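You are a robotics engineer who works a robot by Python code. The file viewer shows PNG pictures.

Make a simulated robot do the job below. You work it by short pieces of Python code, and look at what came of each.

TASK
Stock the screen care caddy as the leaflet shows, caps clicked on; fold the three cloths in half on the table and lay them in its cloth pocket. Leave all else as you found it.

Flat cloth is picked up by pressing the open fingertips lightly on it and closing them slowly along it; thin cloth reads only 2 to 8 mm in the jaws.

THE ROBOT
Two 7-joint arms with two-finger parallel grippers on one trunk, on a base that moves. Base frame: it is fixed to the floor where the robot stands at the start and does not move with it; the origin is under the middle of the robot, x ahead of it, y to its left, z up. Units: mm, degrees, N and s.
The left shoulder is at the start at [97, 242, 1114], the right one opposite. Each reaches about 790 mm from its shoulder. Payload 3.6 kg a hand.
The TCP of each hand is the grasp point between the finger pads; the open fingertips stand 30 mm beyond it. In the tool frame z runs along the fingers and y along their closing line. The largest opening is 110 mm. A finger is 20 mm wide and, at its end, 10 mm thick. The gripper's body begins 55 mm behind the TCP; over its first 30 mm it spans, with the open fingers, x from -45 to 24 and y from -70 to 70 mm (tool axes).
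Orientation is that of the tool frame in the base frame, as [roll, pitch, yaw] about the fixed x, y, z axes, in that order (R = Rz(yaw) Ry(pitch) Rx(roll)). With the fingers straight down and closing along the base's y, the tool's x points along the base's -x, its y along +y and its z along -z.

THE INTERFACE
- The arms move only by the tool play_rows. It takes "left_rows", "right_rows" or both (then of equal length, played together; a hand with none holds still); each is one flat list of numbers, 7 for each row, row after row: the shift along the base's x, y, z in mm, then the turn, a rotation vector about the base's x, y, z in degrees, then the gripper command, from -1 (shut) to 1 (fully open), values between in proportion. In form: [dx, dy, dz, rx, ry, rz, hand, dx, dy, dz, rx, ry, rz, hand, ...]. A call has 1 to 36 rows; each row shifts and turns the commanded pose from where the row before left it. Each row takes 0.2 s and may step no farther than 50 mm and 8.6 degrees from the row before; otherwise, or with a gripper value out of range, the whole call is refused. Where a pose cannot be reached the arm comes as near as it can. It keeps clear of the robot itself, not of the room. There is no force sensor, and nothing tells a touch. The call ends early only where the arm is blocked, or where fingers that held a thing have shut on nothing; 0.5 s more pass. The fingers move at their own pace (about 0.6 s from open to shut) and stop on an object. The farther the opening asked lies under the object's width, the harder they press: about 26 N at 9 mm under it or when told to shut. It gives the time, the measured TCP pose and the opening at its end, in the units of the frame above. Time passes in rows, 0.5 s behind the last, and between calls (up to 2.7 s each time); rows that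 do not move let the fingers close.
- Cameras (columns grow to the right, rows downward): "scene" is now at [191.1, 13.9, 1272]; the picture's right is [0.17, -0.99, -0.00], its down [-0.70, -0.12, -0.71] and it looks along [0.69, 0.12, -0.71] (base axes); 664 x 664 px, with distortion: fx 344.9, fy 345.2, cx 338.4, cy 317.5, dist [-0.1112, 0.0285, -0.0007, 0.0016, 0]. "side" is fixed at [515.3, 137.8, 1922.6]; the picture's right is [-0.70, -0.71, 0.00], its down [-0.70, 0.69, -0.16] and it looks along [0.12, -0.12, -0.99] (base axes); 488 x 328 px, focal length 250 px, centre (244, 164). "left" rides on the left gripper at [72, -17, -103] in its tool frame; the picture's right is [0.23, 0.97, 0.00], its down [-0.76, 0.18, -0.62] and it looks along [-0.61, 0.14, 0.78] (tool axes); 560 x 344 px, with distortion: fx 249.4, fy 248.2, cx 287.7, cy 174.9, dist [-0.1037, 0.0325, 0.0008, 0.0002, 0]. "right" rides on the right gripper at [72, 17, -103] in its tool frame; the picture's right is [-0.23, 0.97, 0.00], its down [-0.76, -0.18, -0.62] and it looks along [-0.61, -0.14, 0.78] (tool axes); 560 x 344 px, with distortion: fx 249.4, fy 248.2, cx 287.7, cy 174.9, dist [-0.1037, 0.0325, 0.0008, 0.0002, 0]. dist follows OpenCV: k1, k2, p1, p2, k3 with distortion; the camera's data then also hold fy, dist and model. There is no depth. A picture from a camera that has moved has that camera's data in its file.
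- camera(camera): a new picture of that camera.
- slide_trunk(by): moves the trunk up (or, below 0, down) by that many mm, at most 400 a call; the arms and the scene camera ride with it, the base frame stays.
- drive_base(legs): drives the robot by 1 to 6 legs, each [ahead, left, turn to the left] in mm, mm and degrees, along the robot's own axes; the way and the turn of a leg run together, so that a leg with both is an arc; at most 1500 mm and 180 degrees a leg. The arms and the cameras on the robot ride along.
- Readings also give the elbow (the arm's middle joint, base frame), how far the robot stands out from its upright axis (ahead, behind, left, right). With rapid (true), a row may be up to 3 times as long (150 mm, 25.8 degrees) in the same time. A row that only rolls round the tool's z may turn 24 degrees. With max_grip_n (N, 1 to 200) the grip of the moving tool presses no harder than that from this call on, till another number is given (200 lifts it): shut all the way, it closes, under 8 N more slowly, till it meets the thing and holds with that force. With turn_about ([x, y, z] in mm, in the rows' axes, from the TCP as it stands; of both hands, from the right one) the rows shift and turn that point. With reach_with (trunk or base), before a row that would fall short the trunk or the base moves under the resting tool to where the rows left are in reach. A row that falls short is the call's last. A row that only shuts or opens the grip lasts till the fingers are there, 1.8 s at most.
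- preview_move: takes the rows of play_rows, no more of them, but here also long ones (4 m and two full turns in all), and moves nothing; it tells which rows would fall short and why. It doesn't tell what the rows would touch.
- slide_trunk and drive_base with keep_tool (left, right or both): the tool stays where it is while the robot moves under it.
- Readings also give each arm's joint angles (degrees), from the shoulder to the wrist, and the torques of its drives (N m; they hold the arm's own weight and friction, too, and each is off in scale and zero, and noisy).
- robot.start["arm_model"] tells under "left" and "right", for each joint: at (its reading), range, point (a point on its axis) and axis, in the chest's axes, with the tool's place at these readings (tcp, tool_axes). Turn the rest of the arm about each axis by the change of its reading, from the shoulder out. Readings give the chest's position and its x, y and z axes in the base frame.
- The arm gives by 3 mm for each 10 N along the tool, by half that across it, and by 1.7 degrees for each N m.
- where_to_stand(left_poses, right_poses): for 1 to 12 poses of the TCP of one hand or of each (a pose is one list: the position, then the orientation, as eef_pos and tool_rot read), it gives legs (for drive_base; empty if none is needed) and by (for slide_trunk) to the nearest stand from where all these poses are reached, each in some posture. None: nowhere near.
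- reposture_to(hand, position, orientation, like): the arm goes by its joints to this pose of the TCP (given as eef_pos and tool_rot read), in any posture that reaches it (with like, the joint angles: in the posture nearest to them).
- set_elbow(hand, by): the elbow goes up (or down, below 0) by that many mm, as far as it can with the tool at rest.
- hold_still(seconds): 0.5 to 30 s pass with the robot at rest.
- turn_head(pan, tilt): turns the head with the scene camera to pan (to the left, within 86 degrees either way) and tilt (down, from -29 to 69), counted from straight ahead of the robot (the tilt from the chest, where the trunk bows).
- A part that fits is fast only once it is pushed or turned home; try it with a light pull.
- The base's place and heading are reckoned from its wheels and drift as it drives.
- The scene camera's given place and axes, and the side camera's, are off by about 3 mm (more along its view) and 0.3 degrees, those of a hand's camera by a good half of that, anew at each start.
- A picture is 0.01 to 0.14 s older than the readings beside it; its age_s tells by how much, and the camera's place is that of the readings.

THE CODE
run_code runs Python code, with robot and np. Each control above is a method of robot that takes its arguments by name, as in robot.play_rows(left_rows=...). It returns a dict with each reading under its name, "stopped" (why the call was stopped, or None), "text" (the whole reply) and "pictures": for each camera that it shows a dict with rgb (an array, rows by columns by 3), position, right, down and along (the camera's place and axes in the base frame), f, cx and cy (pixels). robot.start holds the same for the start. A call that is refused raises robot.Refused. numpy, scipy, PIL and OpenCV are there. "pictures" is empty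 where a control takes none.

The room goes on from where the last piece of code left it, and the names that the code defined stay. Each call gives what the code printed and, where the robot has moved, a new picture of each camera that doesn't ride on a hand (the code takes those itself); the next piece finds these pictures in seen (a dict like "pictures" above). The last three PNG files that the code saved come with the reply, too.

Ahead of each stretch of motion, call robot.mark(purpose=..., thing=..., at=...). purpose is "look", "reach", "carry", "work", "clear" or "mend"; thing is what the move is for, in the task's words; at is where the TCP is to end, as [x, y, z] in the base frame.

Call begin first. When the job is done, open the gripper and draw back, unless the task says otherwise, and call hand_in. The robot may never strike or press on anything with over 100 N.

Request:
begin()

```text
The code runs in /workdir/runs/start0.
t: 0.0
left_eef_pos: [512.9, 177.3, 1049.1]
left_tool_rot: [179.9, 0.5, -180.0]
left_width: 110.0
left_joint angles: [119.2, 38.3, -89.7, 98.4, 146.1, -121.9, 103.2]
left_joint torques: [14.99, -2.41, 5.28, -0.47, 0.23, -0.13, 0.06]
left_elbow: [348.9, 412.0, 1188.9]
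right_eef_pos: [372.6, -170.0, 1029.8]
right_tool_rot: [-179.6, -0.2, -179.9]
right_width: 110.0
right_joint angles: [113.4, 46.6, -78.6, 130.7, -114.7, 124.2, -137.0]
right_joint torques: [11.04, -0.1, 5.18, -1.44, 0.05, -0.02, -0.06]
right_elbow: [326.8, -448.9, 1164.0]
trunk travel left (down, up): [-231.0, 532.0]
robot x, y, heading: [-0.7, 2.7, -0.5]
stands out: [570.0, 270.0, 480.0, 520.0]
chest position: [78.3, 0.1, 1117.7]
chest axes: [[0.9762, 0.0, -0.2168], [0.0, 1.0, 0.0], [0.2168, 0.0, 0.9762]]
head pan, tilt: [9.9, 45.1]
at 0 s; pictures: scene, side
```

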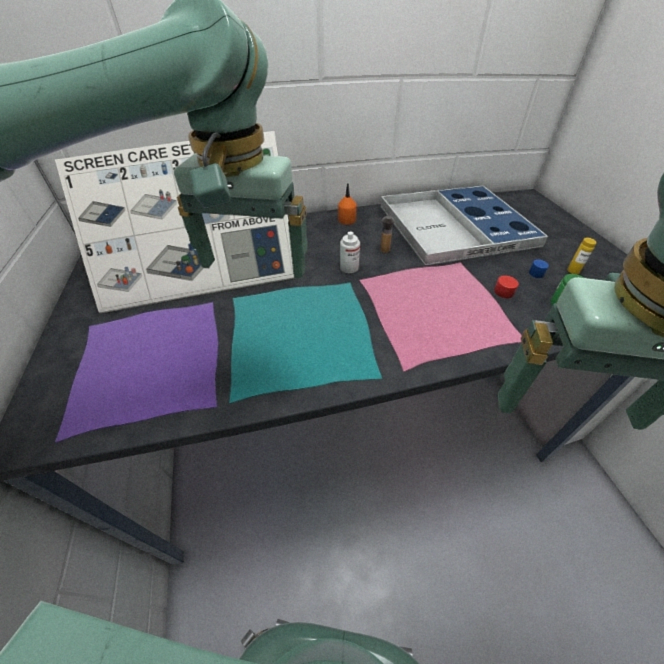

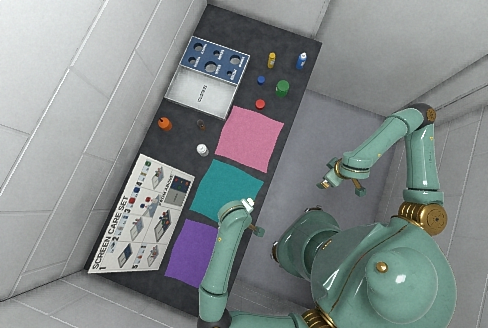

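```python
from PIL import Image
import cv2, json
print(robot.start.keys())
for k,v in robot.start.items():
    if k not in('pictures','text'): print(k, v)
P=robot.start['pictures']
for k,v in P.items():
    print(k,{a:b for a,b in v.items() if a!='rgb'})
def up(img,box=None,s=3,name='a.png'):
    if isinstance(img,dict): img=img['rgb']
    if box: img=img[box[1]:box[3],box[0]:box[2]]
    o=cv2.resize(img,None,fx=s,fy=s,interpolation=cv2.INTER_CUBIC)
    Image.fromarray(o).save(name)
l=robot.camera(camera='left'); r=robot.camera(camera='right')
print(l['text'])
up(P['scene'],(40,120,320,320),5,'a.png')
up(l['pictures']['left'],None,2,'b.png')
up(r['pictures']['right'],None,2,'c.png')
```

```text
dict_keys(['stopped', 'text', 't', 'left_eef_pos', 'left_tool_rot', 'left_width', 'left_joint angles', 'left_joint torques', 'left_elbow', 'right_eef_pos', 'right_tool_rot', 'right_width', 'right_joint angles', 'right_joint torques', 'right_elbow', 'trunk travel left (down, up)', 'robot x, y, heading', 'stands out', 'chest position', 'chest axes', 'head pan, tilt', 'pictures', 'arm_model'])
stopped None
t 0.0
left_eef_pos [512.9, 177.3, 1049.1]
left_tool_rot [179.9, 0.5, -180.0]
left_width 110.0
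left_joint angles [119.2, 38.3, -89.7, 98.4, 146.1, -121.9, 103.2]
left_joint torques [14.99, -2.41, 5.28, -0.47, 0.23, -0.13, 0.06]
left_elbow [348.9, 412.0, 1188.9]
right_eef_pos [372.6, -170.0, 1029.8]
right_tool_rot [-179.6, -0.2, -179.9]
right_width 110.0
right_joint angles [113.4, 46.6, -78.6, 130.7, -114.7, 124.2, -137.0]
right_joint torques [11.04, -0.1, 5.18, -1.44, 0.05, -0.02, -0.06]
right_elbow [326.8, -448.9, 1164.0]
trunk travel left (down, up) [-231.0, 532.0]
robot x, y, heading [-0.7, 2.7, -0.5]
stands out [570.0, 270.0, 480.0, 520.0]
chest position [78.3, 0.1, 1117.7]
chest axes [[0.9762, 0.0, -0.2168], [0.0, 1.0, 0.0], [0.2168, 0.0, 0.9762]]
head pan, tilt [9.9, 45.1]
arm_model {'left': {'at': [119.16, 38.26, -89.66, 98.4, 146.06, -121.89, 103.15], 'range': [[-66.0, 170.0], [-23.0, 147.0], [-147.0, 147.0], [2.0, 144.0], [-164.0, 164.0], [-164.0, 164.0], [-172.0, 172.0]], 'point': [[19.3, 173.7, 0.2], [19.3, 241.7, 0.2], [83.4, 299.7, 36.0], [248.8, 412.0, 128.6], [310.7, 346.6, 163.8], [395.2, 176.8, 212.4], [407.7, 176.9, 158.8]], 'axis': [[0.0, -1.0, 0.0], [-0.4877, 0.0, 0.873], [-0.6855, -0.6193, -0.3829], [0.4909, -0.0047, -0.8712], [-0.4318, 0.8672, -0.248], [-0.9345, 0.1964, 0.297], [-0.2261, -0.0023, 0.9741]], 'slides': [False, False, False, False, False, False, False], 'tcp': [438.2, 177.2, 27.3], 'tool_axes': [[-0.9741, 0.0007, -0.2261], [0.0001, 1.0, 0.0024], [0.2261, 0.0023, -0.9741]]}, 'right': {'at': [113.42, 46.56, -78.65, 130.7, -114.72, 124.25, -137.04], 'range': [[-66.0, 170.0], [-23.0, 147.0], [-147.0, 147.0], [2.0, 144.0], [-164.0, 164.0], [-164.0, 164.0], [-172.0, 172.0]], 'point': [[19.3, -173.7, 0.2], [19.3, -241.7, 0.2], [78.3, -309.7, 25.8], [232.8, -448.6, 99.1], [260.0, -361.1, 129.9], [264.7, -168.2, 163.8], [276.5, -168.7, 110.1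]], 'axis': [[0.0, -1.0, 0.0], [0.398, 0.0, -0.9174], [0.6308, -0.7261, 0.2737], [-0.5213, -0.1354, 0.8426], [0.0244, 0.9846, 0.1733], [-0.47, 0.6287, -0.6196], [0.2132, -0.0079, -0.977]], 'slides': [False, False, False, False, False, False, False], 'tcp': [305.2, -169.7, -21.8], 'tool_axes': [[-0.977, -0.0019, -0.2132], [-0.0002, 1.0, -0.0081], [0.2132, -0.0079, -0.977]]}}
scene {'position': array([ 191.1,   13.9, 1272. ]), 'right': array([ 1.718e-01, -9.851e-01, -1.000e-04]), 'down': array([-0.6983, -0.1217, -0.7054]), 'along': array([ 0.6949,  0.1213, -0.7088]), 'f': 344.9, 'cx': 338.4, 'cy': 317.5, 'fy': 345.2, 'dist': array([-0.1112,  0.0285, -0.0007,  0.0016,  0.    ]), 'model': 'radial', 'age_s': 0.049}
right {'position': array([ 301. , -152.9, 1134.3]), 'right': array([ 0.2261,  0.9741, -0.0072]), 'down': array([ 0.7652, -0.1731,  0.6201]), 'along': array([ 0.6027, -0.1457, -0.7845]), 'f': 249.4, 'cx': 287.7, 'cy': 174.9, 'fy': 248.2, 'dist': array([-0.1037,  0.0325,  0.0008,  0.0002,  0.    ]), 'model': 'radial', 'age_s': 0.043}
left {'position': array([ 438.8,  160.9, 1151.6]), 'right': array([-0.226 ,  0.9741,  0.0024]), 'down': array([0.7571, 0.1741, 0.6297]), 'along': array([ 0.613 ,  0.144 , -0.7768]), 'f': 249.4, 'cx': 287.7, 'cy': 174.9, 'fy': 248.2, 'dist': array([-0.1037,  0.0325,  0.0008,  0.0002,  0.    ]), 'model': 'radial', 'age_s': 0.031}
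side {'position': array([ 515.3,  137.8, 1922.6]), 'right': array([-0.7033, -0.7109,  0.    ]), 'down': array([-0.7012,  0.6937, -0.1644]), 'along': array([ 0.1169, -0.1156, -0.9864]), 'f': 250.1, 'cx': 244.0, 'cy': 164.0, 'age_s': 0.117}
taken
at 0 s; pictures: a.png, b.png, c.png
```

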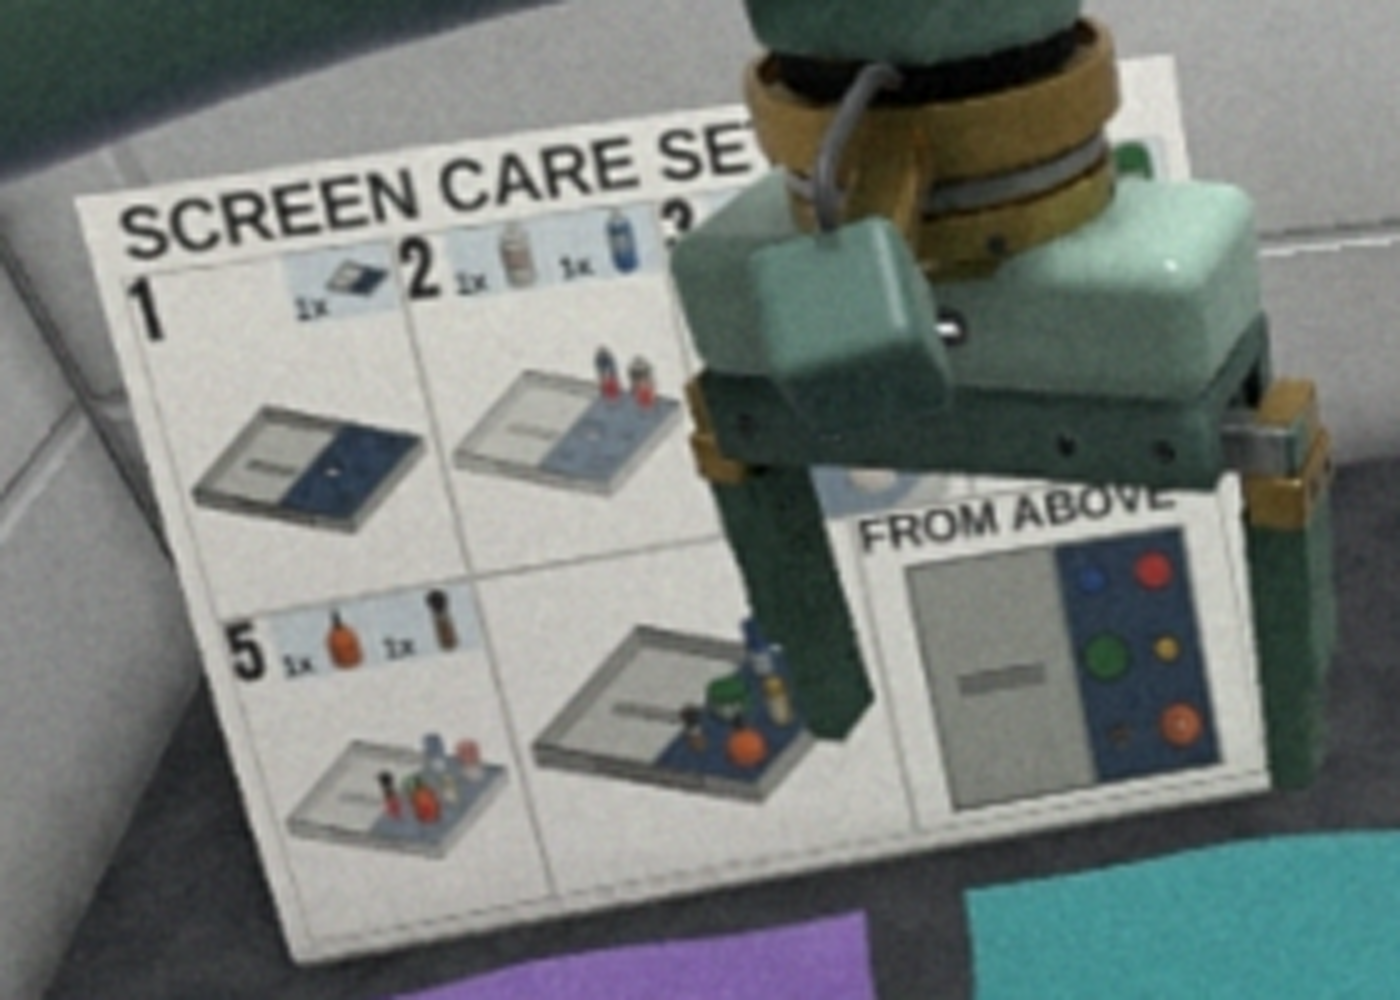

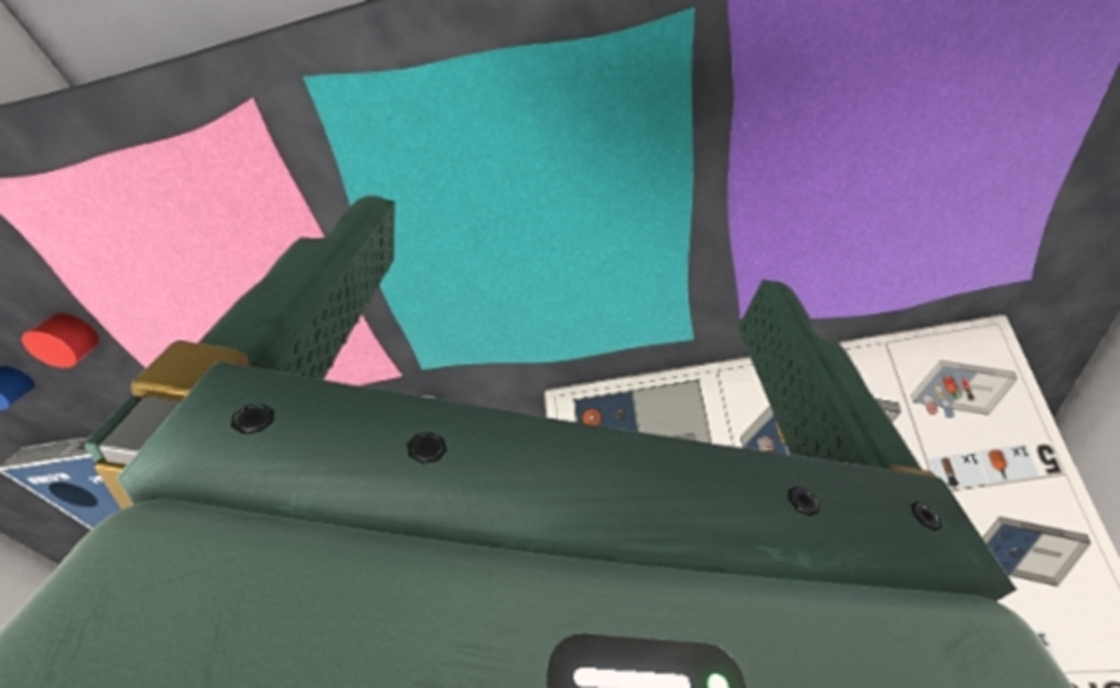

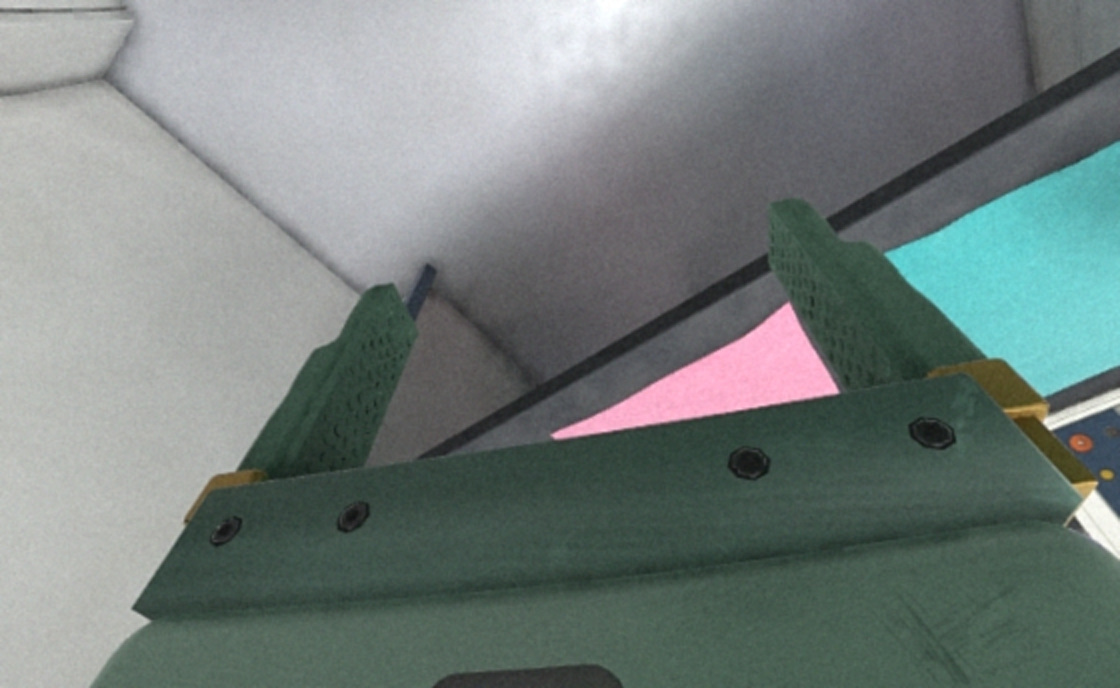

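```python
from scipy.spatial.transform import Rotation as Rot
def Kd(c):
    K=np.array([[c['f'],0,c['cx']],[0,c.get('fy',c['f']),c['cy']],[0,0,1.]])
    d=np.array(c.get('dist',np.zeros(5)),float)
    return K,d
def ray(c,u,v):
    K,d=Kd(c)
    p=cv2.undistortPointsIter(np.array([[[u,v]]],float),K,d,None,None,(cv2.TERM_CRITERIA_COUNT|cv2.TERM_CRITERIA_EPS,100,1e-9))[0,0]
    r=p[0]*np.array(c['right'])+p[1]*np.array(c['down'])+np.array(c['along'])
    return np.array(c['position'],float),r/np.linalg.norm(r)
def onz(c,u,v,z):
    o,r=ray(c,u,v); return o+r*(z-o[2])/r[2]
def proj(c,X):
    K,d=Kd(c); X=np.atleast_2d(np.array(X,float))-np.array(c['position'])
    R=np.array([c['right'],c['down'],c['along']])
    Y=X@R.T
    p,_=cv2.projectPoints(Y,np.zeros(3),np.zeros(3),K,d)
    return p[:,0]
def tri(obs):
    A=np.zeros((3,3));b=np.zeros(3);rs=[]
    for c,u,v in obs:
        o,r=ray(c,u,v);M=np.eye(3)-np.outer(r,r);A+=M;b+=M@o;rs.append((o,M))
    X=np.linalg.solve(A,b)
    return X,[round(float(np.linalg.norm(M@(X-o))),1) for o,M in rs]
def grid(img,box,s,name,step=10):
    if isinstance(img,dict): img=img['rgb']
    x0,y0,x1,y1=box
    o=cv2.resize(img[y0:y1,x0:x1],None,fx=s,fy=s,interpolation=cv2.INTER_CUBIC).copy()
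    for x in range((x0//step+1)*step,x1,step):
        X=int((x-x0+.5)*s); cv2.line(o,(X,0),(X,8),(255,255,0),1); cv2.putText(o,str(x),(X-12,20),0,.38,(255,255,0),1)
    for y in range((y0//step+1)*step,y1,step):
        Y=int((y-y0+.5)*s); cv2.line(o,(0,Y),(8,Y),(255,255,0),1); cv2.putText(o,str(y),(10,Y+4),0,.38,(255,255,0),1)
    Image.fromarray(o).save(name)
np.set_printoptions(precision=1,suppress=True)
S0=P['scene'];D0=P['side'];L0=l['pictures']['left'];R0=r['pictures']['right']
img=D0['rgb'][145:285,80:205]
o=cv2.resize(img,None,fx=8,fy=8,interpolation=cv2.INTER_CUBIC)
Image.fromarray(o).rotate(-66,expand=True,resample=Image.BICUBIC).save('a.png')
grid(D0,(150,20,330,180),7,'b.png')
grid(S0,(320,165,620,325),5,'c.png')
```

```text
at 0 s; pictures: a.png, b.png, c.png
```

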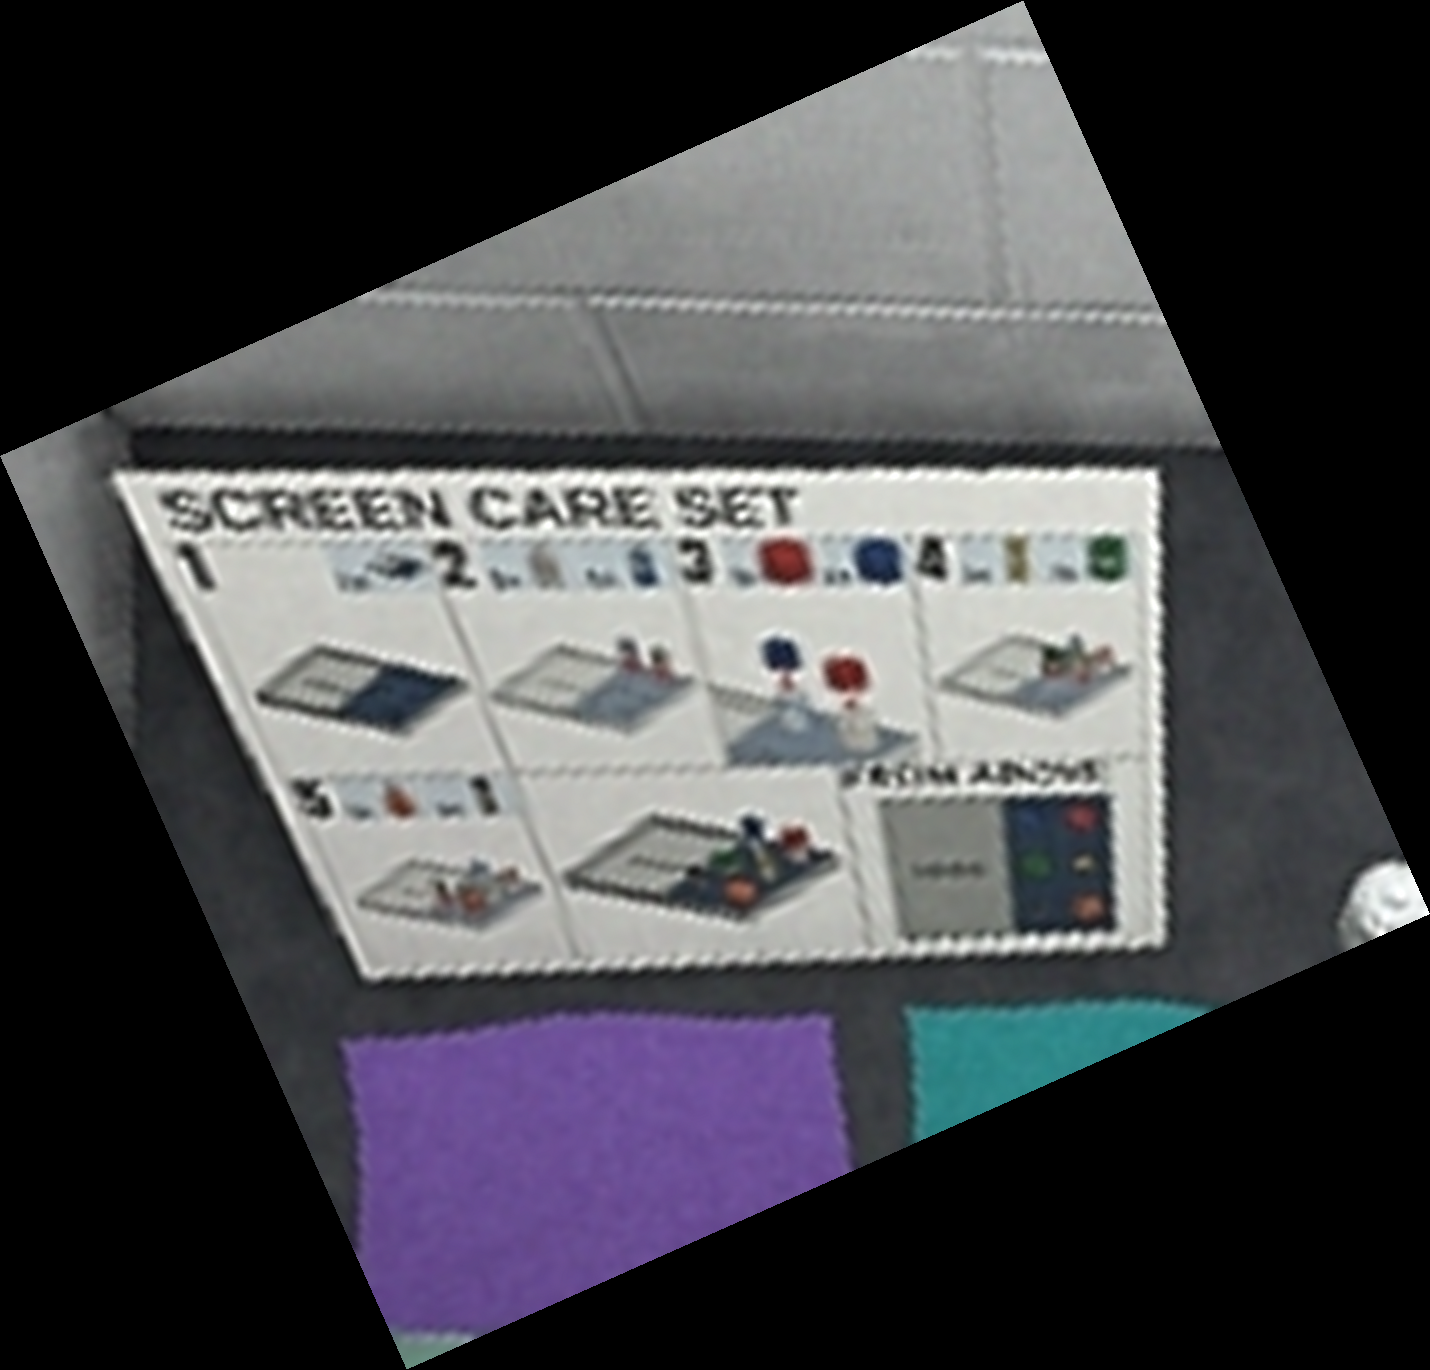

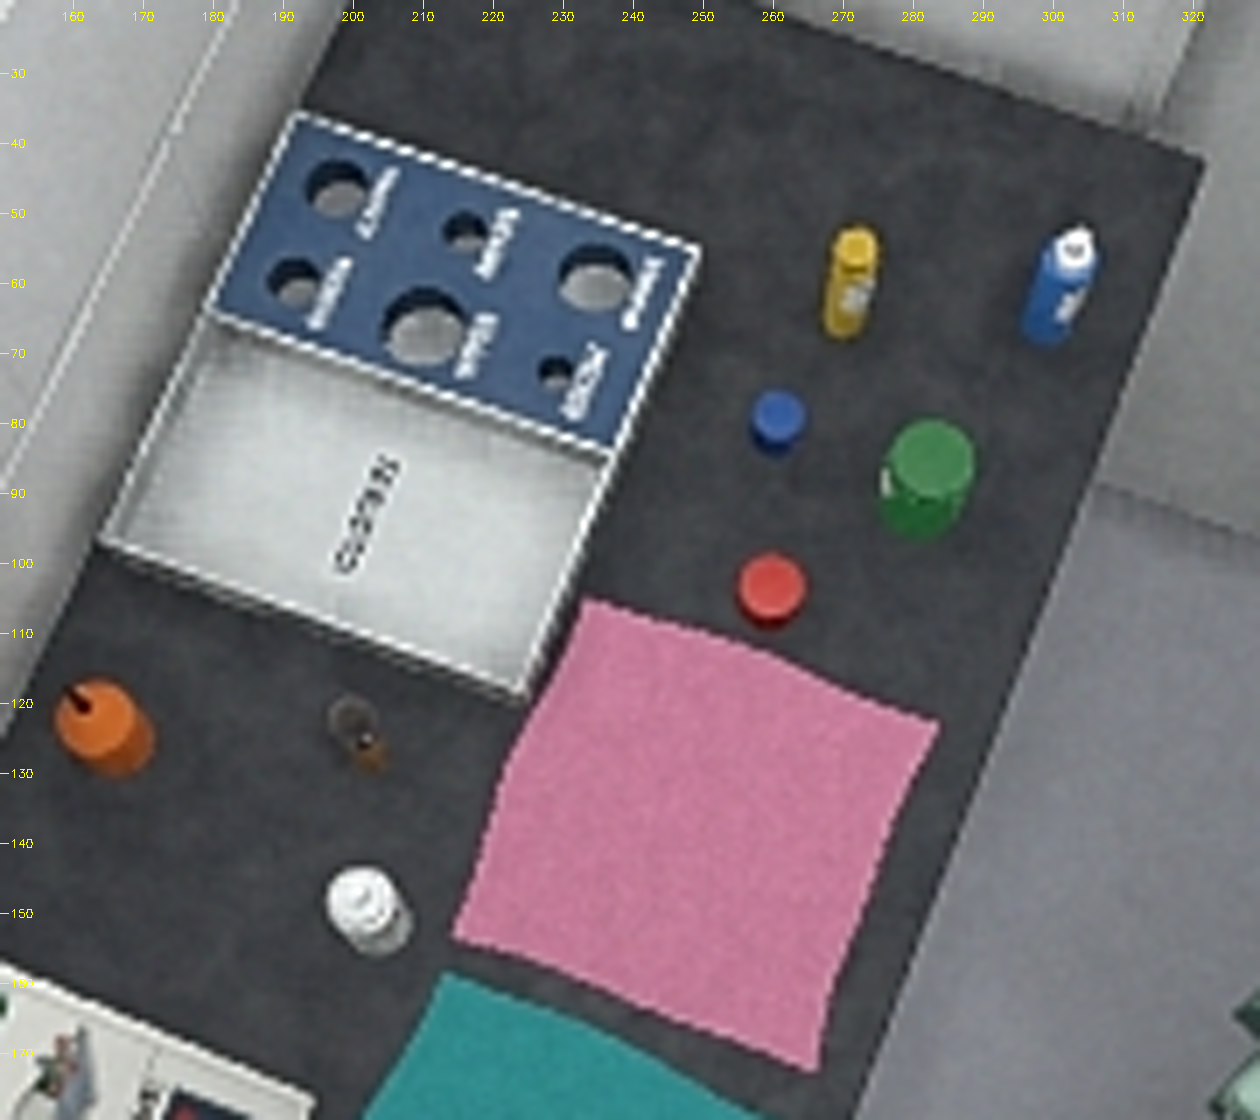

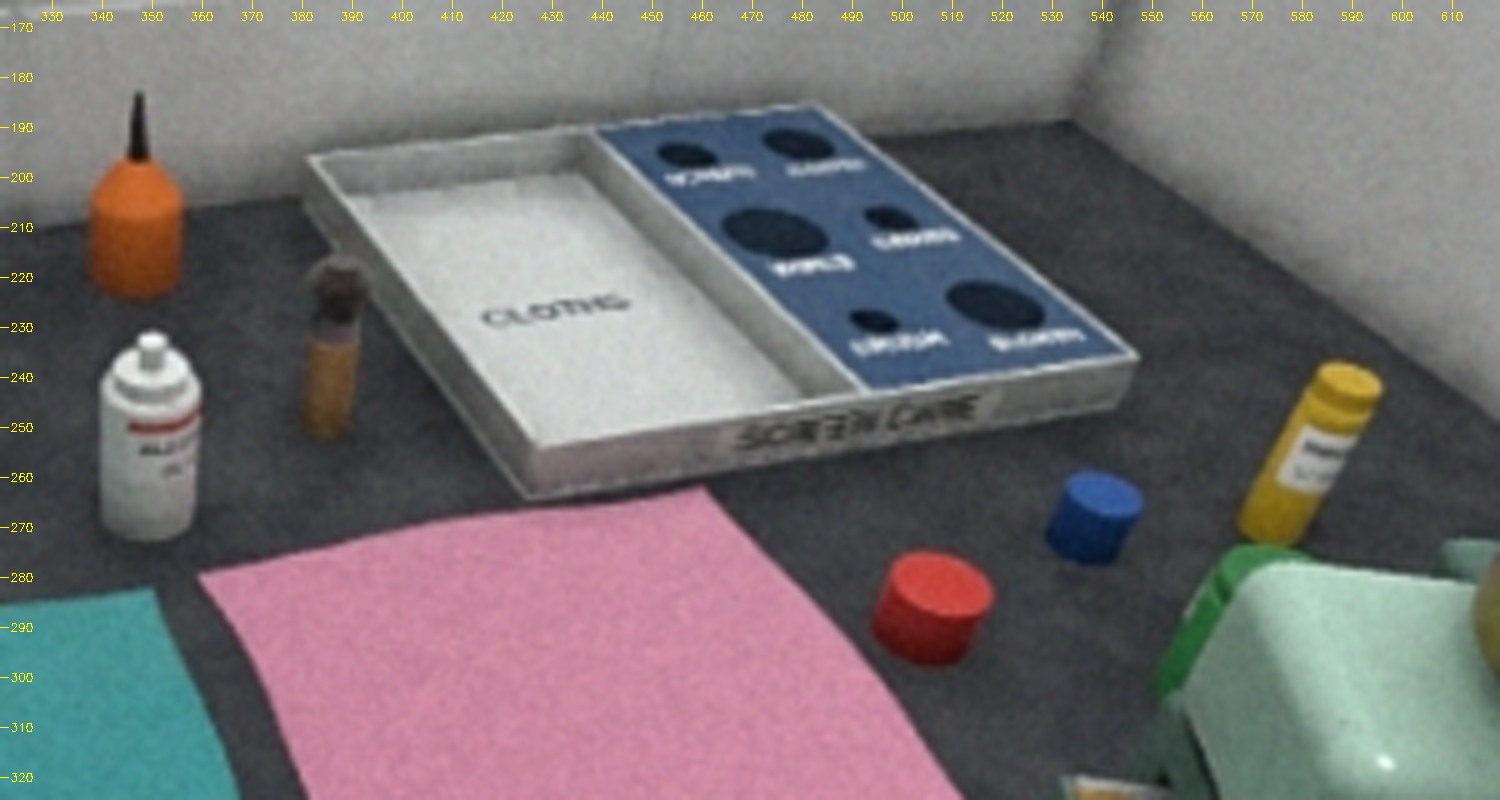

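```python
def cloth_mask(img,name):
    hsv=cv2.cvtColor(cv2.GaussianBlur(img,(3,3),0),cv2.COLOR_RGB2HSV)
    h,s,v=[hsv[...,i].astype(int) for i in range(3)]
    if name=='pink': m=(h>150)&(h<175)&(s>55)&(v>100)
    if name=='teal': m=(h>84)&(h<97)&(s>110)&(v>70)
    if name=='purple': m=(h>125)&(h<145)&(s>70)&(v>60)
    m=cv2.morphologyEx(m.astype(np.uint8),cv2.MORPH_OPEN,np.ones((2,2),np.uint8))
    n,lab,st,_=cv2.connectedComponentsWithStats(m)
    if n<2: return m
    return (lab==1+np.argmax(st[1:,4])).astype(np.uint8)
# pink corners
obs={
'pinkFR':[(S0,460.5,261.5),(D0,233,104.8)],
'pinkFL':[(S0,359,279.3),(D0,214,153.3),(L0,200.5,188)],
'pinkNR':[(D0,284,123),(R0,275.5,218),(L0,-2,89)],
'pinkNL':[(S0,404,371),(D0,266.3,173),(L0,126.5,48.5),(R0,395,150.5)],
'tealFR':[(S0,350.5,282),(D0,212.8,158.2),(L0,210.5,184.5)],
'tealNR':[(S0,381.5,378),(L0,151.5,37.5)],
'tealNL':[(S0,229.5,402),(L0,347,3.5)],
'tealFL':[(S0,233,297),(L0,346.5,169)],
'cadFL':[(S0,380.8,196),(D0,163.3,97)],
'cadFR':[(S0,482.5,185.3),(D0,191.7,35.5)],
'cadNR':[(S0,547.5,235.7),(D0,249.6,54.8)],
'cadNL':[(S0,426.5,254),(D0,224,118.7)],
'redtop':[(S0,507.7,281),(D0,259.7,103.3)],
'bluetop':[(S0,540.3,263.3),(D0,260.7,79)],
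'yeltop':[(S0,589.5,240.5),(D0,271.8,54.8)],
'whitenoz':[(S0,350,232.3),(D0,200.7,147.3)],
'blowtip':[(S0,347.5,183),(D0,159.3,117.8)],
'brushtop':[(S0,387,218.5),(D0,199.7,121.8)],
'h_screen':[(S0,457,195.5),(D0,191.5,59.8)],
'h_alc':[(S0,479.3,193.3),(D0,197.8,46.5)],
'h_wipes':[(S0,474.5,211.2),(D0,210.3,66.2)],
'h_swabs':[(S0,497.7,208.2),(D0,216,52.5)],
'h_brush':[(S0,494.5,228.7),(D0,229,72.6)],
'h_blow':[(S0,518.7,225.5),(D0,234.7,59.3)],
}
for k,v in obs.items(): print(k,*tri(v))
```

```text
pinkFR [ 887.6 -156.5  798.4] [0.5, 0.5]
pinkFL [781.   70.3 800.1] [2.8, 1.4, 3.2]
pinkNR [ 660.8 -263.5  788.9] [5.9, 7.4, 8.4]
pinkNL [549.1 -35.5 798.5] [0.5, 1.6, 2.3, 1.4]
tealFR [768.7  88.6 799.2] [2.2, 0.8, 2.9]
tealNR [530.9  -0.2 796. ] [0.8, 0.8]
tealNL [440.8 234.8 796.1] [1.4, 1.4]
tealFL [689.6 331.3 785.6] [1.2, 1.2]
cadFL [1134.    54.5  825.9] [0.5, 0.5]
cadFR [1273.  -252.6  827.7] [2.0, 2.0]
cadNR [1003.1 -380.4  827.7] [1.7, 1.7]
cadNL [858.5 -71.9 828.4] [1.2, 1.2]
redtop [ 797.1 -242.5  824.9] [0.8, 0.8]
bluetop [ 879.3 -331.8  824.4] [1.0, 1.0]
yeltop [ 908.7 -428.2  880. ] [1.0, 1.0]
whitenoz [817.3  97.6 889.9] [1.0, 1.0]
blowtip [1032.3  136.   902. ] [1.4, 1.4]
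brushtop [905.7  24.3 881.4] [2.4, 2.4]
h_screen [1178.9 -165.3  828.2] [1.3, 1.3]
h_alc [1208.5 -233.7  828.8] [1.6, 1.6]
h_wipes [1092.2 -206.2  827.6] [1.6, 1.6]
h_swabs [1124.5 -274.3  828.1] [1.7, 1.7]
h_brush [1005.9 -246.2  828.6] [1.5, 1.5]
h_blow [1035.6 -313.1  829.4] [1.3, 1.3]
at 0 s; pictures: none, as the robot has not moved
```

```python
def plan(c,z,xr,yr,res=1.0,ang=0,org=(0,0),name=None,step=100):
    # picture up = +u (ahead), left = +v
    us=np.arange(xr[1],xr[0],-res); vs=np.arange(yr[1],yr[0],-res)
    U,V=np.meshgrid(us,vs,indexing='ij')
    a=np.radians(ang); X=org[0]+U*np.cos(a)-V*np.sin(a); Y=org[1]+U*np.sin(a)+V*np.cos(a)
    W=np.stack([X,Y,np.full_like(X,z)],-1).reshape(-1,3)-np.array(c['position'])
    Yc=W@np.array([c['right'],c['down'],c['along']]).T
    K,d=Kd(c)
    x=Yc[:,0]/Yc[:,2];y=Yc[:,1]/Yc[:,2];r2=x*x+y*y
    f=1+d[0]*r2+d[1]*r2*r2+d[4]*r2**3
    xd=x*f+2*d[2]*x*y+d[3]*(r2+2*x*x); yd=y*f+d[2]*(r2+2*y*y)+2*d[3]*x*y
    mu=(K[0,0]*xd+K[0,2]);mv=(K[1,1]*yd+K[1,2]); mu[Yc[:,2]<=0]=-1
    o=cv2.remap(c['rgb'],mu.reshape(U.shape).astype(np.float32),mv.reshape(U.shape).astype(np.float32),cv2.INTER_CUBIC).copy()
    raw=o.copy()
    if step:
      for u in range(int(np.ceil(xr[0]/step))*step,int(xr[1]),step):
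        Yp=int(round((xr[1]-u)/res)); cv2.line(o,(0,Yp),(o.shape[1],Yp),(255,255,0),1); cv2.putText(o,str(u),(2,Yp-2),0,.45,(255,255,0),1)
      for v in range(int(np.ceil(yr[0]/step))*step,int(yr[1]),step):
        Xp=int(round((yr[1]-v)/res)); cv2.line(o,(Xp,0),(Xp,o.shape[0]),(255,255,0),1); cv2.putText(o,str(v),(Xp+2,12),0,.45,(255,255,0),1)
      o=cv2.addWeighted(o,.55,raw,.45,0)
    if name: Image.fromarray(o).save(name)
    return raw
_=plan(D0,797,(-100,1400),(-1100,700),1.3,23,name='a.png')
_=plan(S0,797,(300,1300),(-1100,700),1.3,23,name='b.png')
```

```text
at 0 s; pictures: a.png, b.png
```

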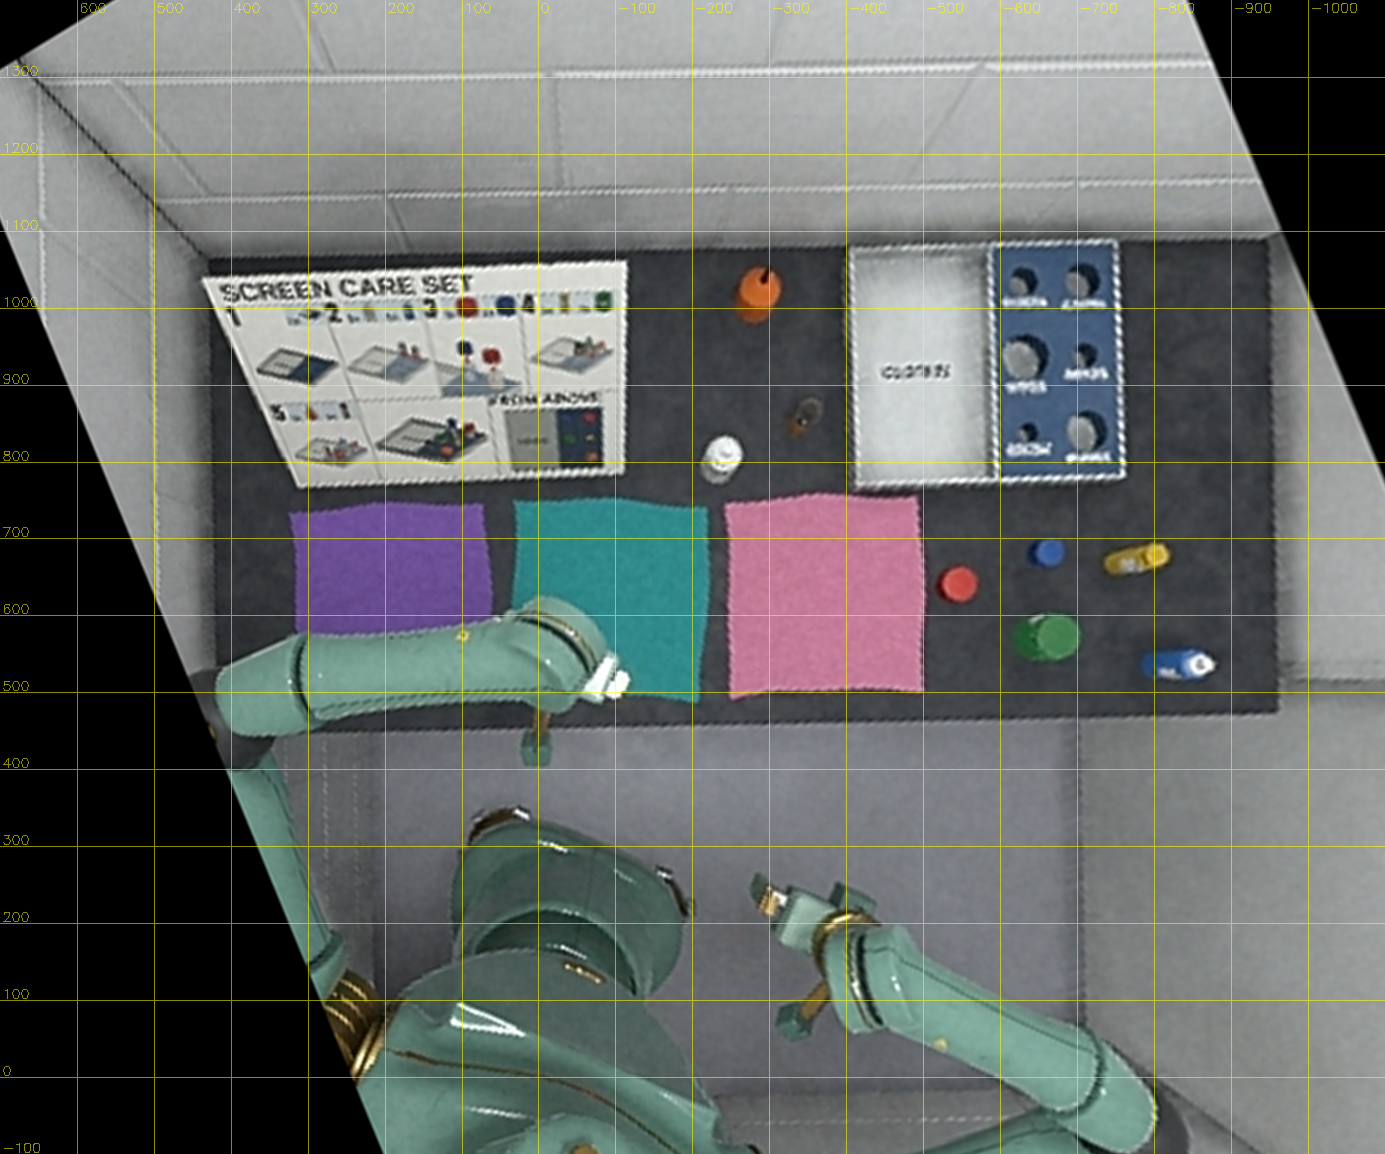

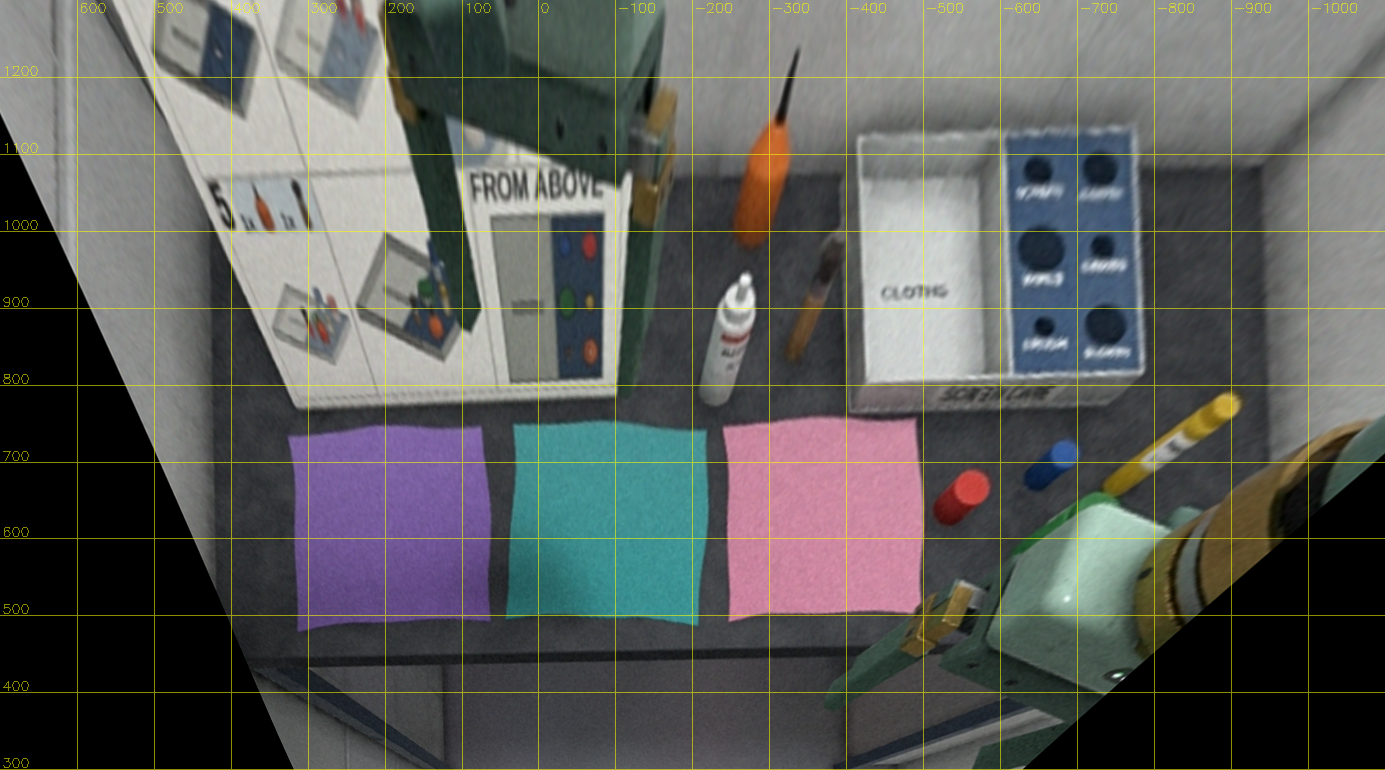

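```python
ANG=24.1
ca,sa=np.cos(np.radians(ANG)),np.sin(np.radians(ANG))
RT=np.array([[ca,-sa,0],[sa,ca,0],[0,0,1.]])
def T2B(p): return RT@np.array(p,float)
def B2T(p): return RT.T@np.array(p,float)
for k,v in obs.items(): print(k,B2T(tri(v)[0]))
grid(D0,(230,90,488,328),5,'a.png',20)
def rpy(R): return Rot.from_matrix(R).as_euler('xyz',degrees=True)
def Rm(e): return Rot.from_euler('xyz',e,degrees=True).as_matrix()
def toolR(yaw,tilt=0):
    # yaw in table frame: direction the fingers lean toward; tilt from straight down
    R0_=np.array([[-1,0,0],[0,1,0],[0,0,-1.]])
    return Rot.from_euler('z',yaw+ANG,degrees=True).as_matrix()@Rot.from_euler('y',-tilt,degrees=True).as_matrix()@R0_
print(toolR(0,45))
for tilt in (0,30,45,60):
    po=lambda p,y=0:[*map(float,T2B(p)),*map(float,rpy(toolR(y,tilt)))]
    try:
        w=robot.where_to_stand(right_poses=[po([1008,-630,880]),po([1008,-705,920]),po([520,-810,860])])
        print(tilt,w['text'])
    except Exception as e: print(e)
```

```text
pinkFR [ 746.4 -505.3  798.4]
pinkFL [ 741.6 -254.7  800.1]
pinkNR [ 495.6 -510.4  788.9]
pinkNL [ 486.8 -256.6  798.5]
tealFR [ 737.9 -233.   799.2]
tealNR [ 484.5 -217.   796. ]
tealNL [498.3  34.3 796.1]
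tealFL [764.8  20.8 785.6]
cadFL [1057.4 -413.3  825.9]
cadFR [1058.9 -750.4  827.7]
cadNR [ 760.4 -756.8  827.7]
cadNL [ 754.4 -416.2  828.4]
redtop [ 628.6 -546.8  824.9]
bluetop [ 667.1 -661.9  824.4]
yeltop [ 654.6 -761.9  880. ]
whitenoz [ 786.  -244.6  889.9]
blowtip [ 997.8 -297.4  902. ]
brushtop [ 836.7 -347.7  881.4]
h_screen [1008.7 -632.3  828.2]
h_alc [1007.7 -706.8  828.8]
h_wipes [ 912.8 -634.2  827.6]
h_swabs [ 914.5 -709.5  828.1]
h_brush [ 817.6 -635.5  828.6]
h_blow [ 817.5 -708.7  829.4]
[[-0.6 -0.4  0.6]
 [-0.3  0.9  0.3]
 [-0.7  0.  -0.7]]
0 legs: [[450.0, -225.0, 0.0], [0.0, 0.0, 60.0]]
by: 0.0
30 legs: [[375.0, -225.0, 0.0], [0.0, 0.0, 60.0]]
by: 0.0
45 legs: [[375.0, -75.0, 0.0], [0.0, 0.0, 30.0]]
by: 0.0
60 legs: [[375.0, -150.0, 0.0], [0.0, 0.0, 30.0]]
by: 0.0
at 0 s; pictures: scene, side, a.png
```

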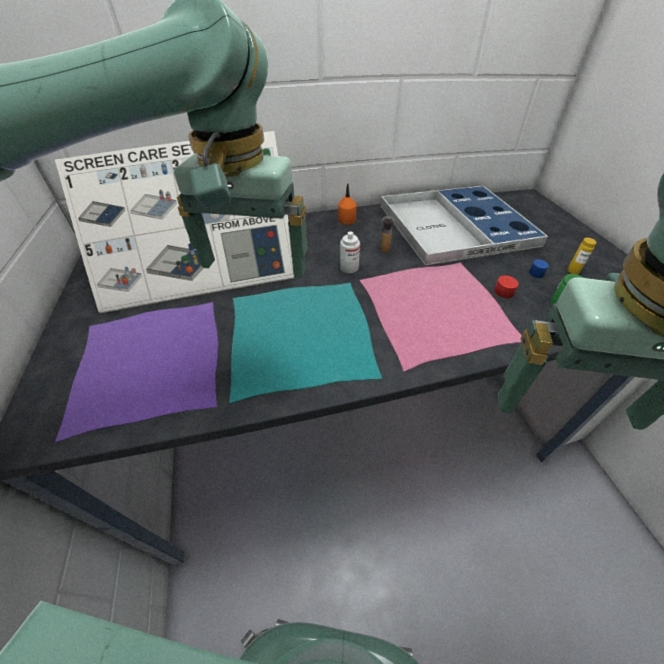

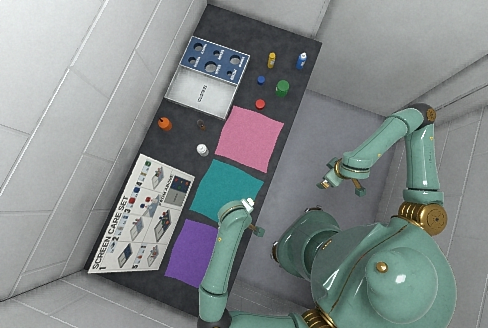

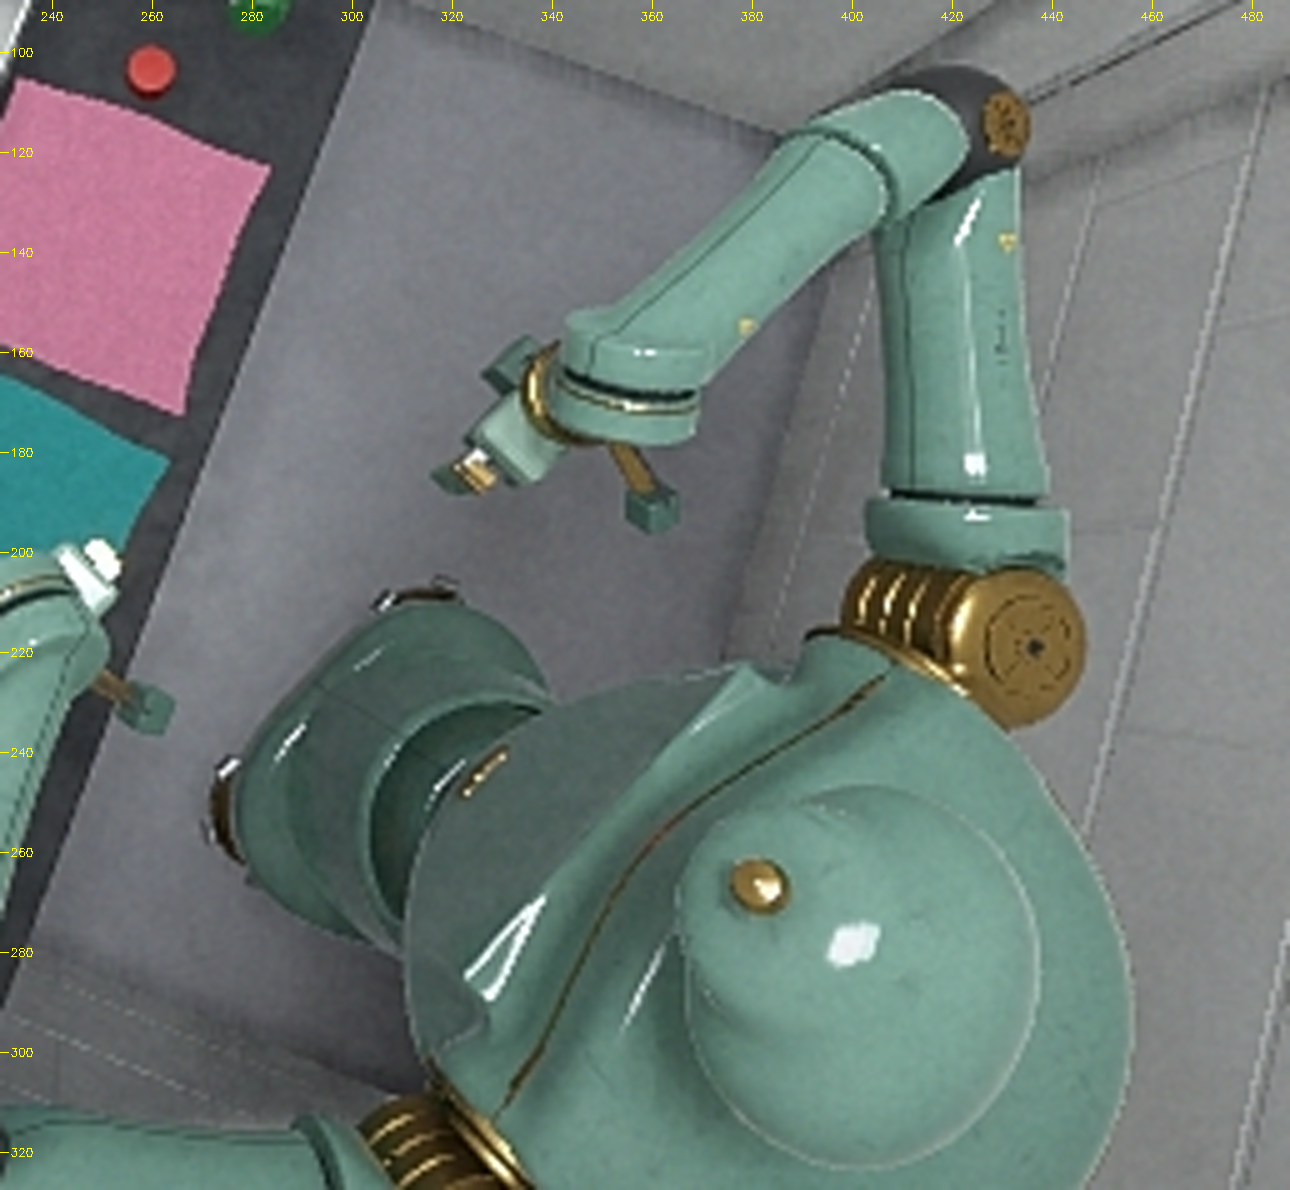

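```python
from scipy.optimize import least_squares
AM=robot.start['arm_model']
def rod(a,t):
    a=np.array(a,float);a/=np.linalg.norm(a)
    K=np.array([[0,-a[2],a[1]],[a[2],0,-a[0]],[-a[1],a[0],0]])
    return np.eye(3)+np.sin(t)*K+(1-np.cos(t))*K@K
ARM={}
for h in AM:
    m=AM[h]; ax=np.array(m['axis']);ax/=np.linalg.norm(ax,axis=1)[:,None]
    Rt=np.array(m['tool_axes']).T; u_,_,v_=np.linalg.svd(Rt)
    ARM[h]=dict(at=np.array(m['at']),rng=np.array(m['range']),pt=np.array(m['point']),ax=ax,tcp=np.array(m['tcp']),R=u_@v_)
def fk(h,q,jac=False):
    m=ARM[h];R=np.eye(3);t=np.zeros(3);pts=[];axs=[]
    for i in range(7):
        pts.append(R@m['pt'][i]+t);axs.append(R@m['ax'][i])
        Ri=rod(m['ax'][i],np.radians(q[i]-m['at'][i]))
        t=t+R@(m['pt'][i]-Ri@m['pt'][i]);R=R@Ri
    p=R@m['tcp']+t;Rt=R@m['R'];pts=np.array(pts);axs=np.array(axs)
    if jac: return p,Rt,pts,np.vstack([np.cross(axs,p-pts).T,axs.T*200])
    return p,Rt,pts
def chest(st):
    return np.array(st['chest position']),np.array(st['chest axes']).T
cp,cR=chest(robot.start)
for h in ARM:
    p,R,pts=fk(h,robot.start[h+'_joint angles']); print(h,cp+cR@p,rpy(cR@R)); print((cR@pts.T).T+cp)
def ik(h,p,R,q0,it=60,marg=4):
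    m=ARM[h];q=np.array(q0,float);lo=m['rng'][:,0]+marg;hi=m['rng'][:,1]-marg;mid=(lo+hi)/2
    for k in range(it):
        pp,RR,pts,J=fk(h,q,True)
        e=np.r_[p-pp,200*Rot.from_matrix(R@RR.T).as_rotvec()]
        n=np.linalg.norm(e)
        if n<0.3: break
        if n>120: e*=120/n
        W=np.ones(7)
        for _ in range(2):
            Jw=J*W
            dq=np.degrees(W*(Jw.T@np.linalg.solve(Jw@Jw.T+100*np.eye(6),e)))
            bad=((q+dq>hi)&(dq>0))|((q+dq<lo)&(dq<0))
            if not bad.any(): break
            W=np.where(bad,0.05,W)
        q=np.clip(q+dq,lo,hi)
    return q,n
def chest_at(u,v,hd,bow=12.52,lift=0):
    # chest pose in base frame for a stand in table frame (assumed hip pivot)
    Rz=Rot.from_euler('z',hd+ANG,degrees=True).as_matrix();Ry=Rot.from_euler('y',bow,degrees=True).as_matrix()
    return T2B([u,v,0])+Rz@(np.array([0,0,765.+lift])+Ry@np.array([0,0,361.])),Rz@Ry
def reach(h,stand,pT,yaw,tilt=0,q0=None):
    c,R=chest_at(*stand)
    return ik(h,R.T@(T2B(pT)-c),R.T@toolR(yaw,tilt),ARM[h]['at'] if q0 is None else q0)
for z in (797,900,1000,1100): print(z,[B2T(onz(D0,a,b,z)) for a,b in((311,280),(315,258),(325,240),(340,231))])
for z in (50,150,250): print(z,[onz(D0,a,b,z) for a,b in((272,251),(293,227),(313,208))])
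print(robot.preview_move(right_rows=[450,0,-100,0,0,0,1])['text'])
```

```text
left [ 512.   177.6 1049.4] [ 179.9    0.5 -180. ]
[[  97.2  173.8 1113.7]
 [  97.2  241.8 1113.7]
 [ 167.5  299.9 1134.8]
 [ 348.9  412.3 1189.4]
 [ 417.   346.9 1210.4]
 [ 510.2  177.2 1239.5]
 [ 510.7  177.3 1184.4]]
right [ 371.6 -169.6 1030.4] [-179.6   -0.2 -179.9]
[[  97.2 -173.6 1113.7]
 [  97.2 -241.6 1113.7]
 [ 160.3 -309.6 1125.9]
 [ 326.9 -448.7 1163.9]
 [ 360.2 -361.2 1188.1]
 [ 372.2 -168.3 1220.3]
 [ 372.1 -168.8 1165.4]]
797 [array([149.8, 102.2, 797. ]), array([162.3,  11.7, 797. ]), array([145.6, -74.8, 797. ]), array([  96.3, -134.6,  797. ])]
900 [array([184.3,  85.1, 900. ]), array([195.7,   2.8, 900. ]), array([180.4, -75.7, 900. ]), array([ 135.7, -130. ,  900. ])]
1000 [array([ 217.8,   68.5, 1000. ]), array([ 228. ,   -5.7, 1000. ]), array([ 214.3,  -76.6, 1000. ]), array([ 173.9, -125.6, 1000. ])]
1100 [array([ 251.3,   51.9, 1100. ]), array([ 260.4,  -14.3, 1100. ]), array([ 248.2,  -77.5, 1100. ]), array([ 212.2, -121.2, 1100. ])]
50 [array([146.1, 220.6,  50. ]), array([155.4,  -8.2,  50. ]), array([ 145.5, -212. ,   50. ])]
150 [array([165.8, 216.1, 150. ]), array([174.6,  -0.4, 150. ]), array([ 165.3, -193.4,  150. ])]
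250 [array([185.5, 211.7, 250. ]), array([193.9,   7.4, 250. ]), array([ 185. , -174.7,  250. ])]
right hand would fall short: row 1 (row 1: joint 7 at its end (1 is at the shoulder); short by 193.0 mm and 0.0 degrees; no clear posture reaches the last pose from here; it does with the base 200.0 mm ahead and 0.0 to the left; with reach_with the robot looks for a place from which the rows are in reach)
at 0 s; pictures: scene, side
```

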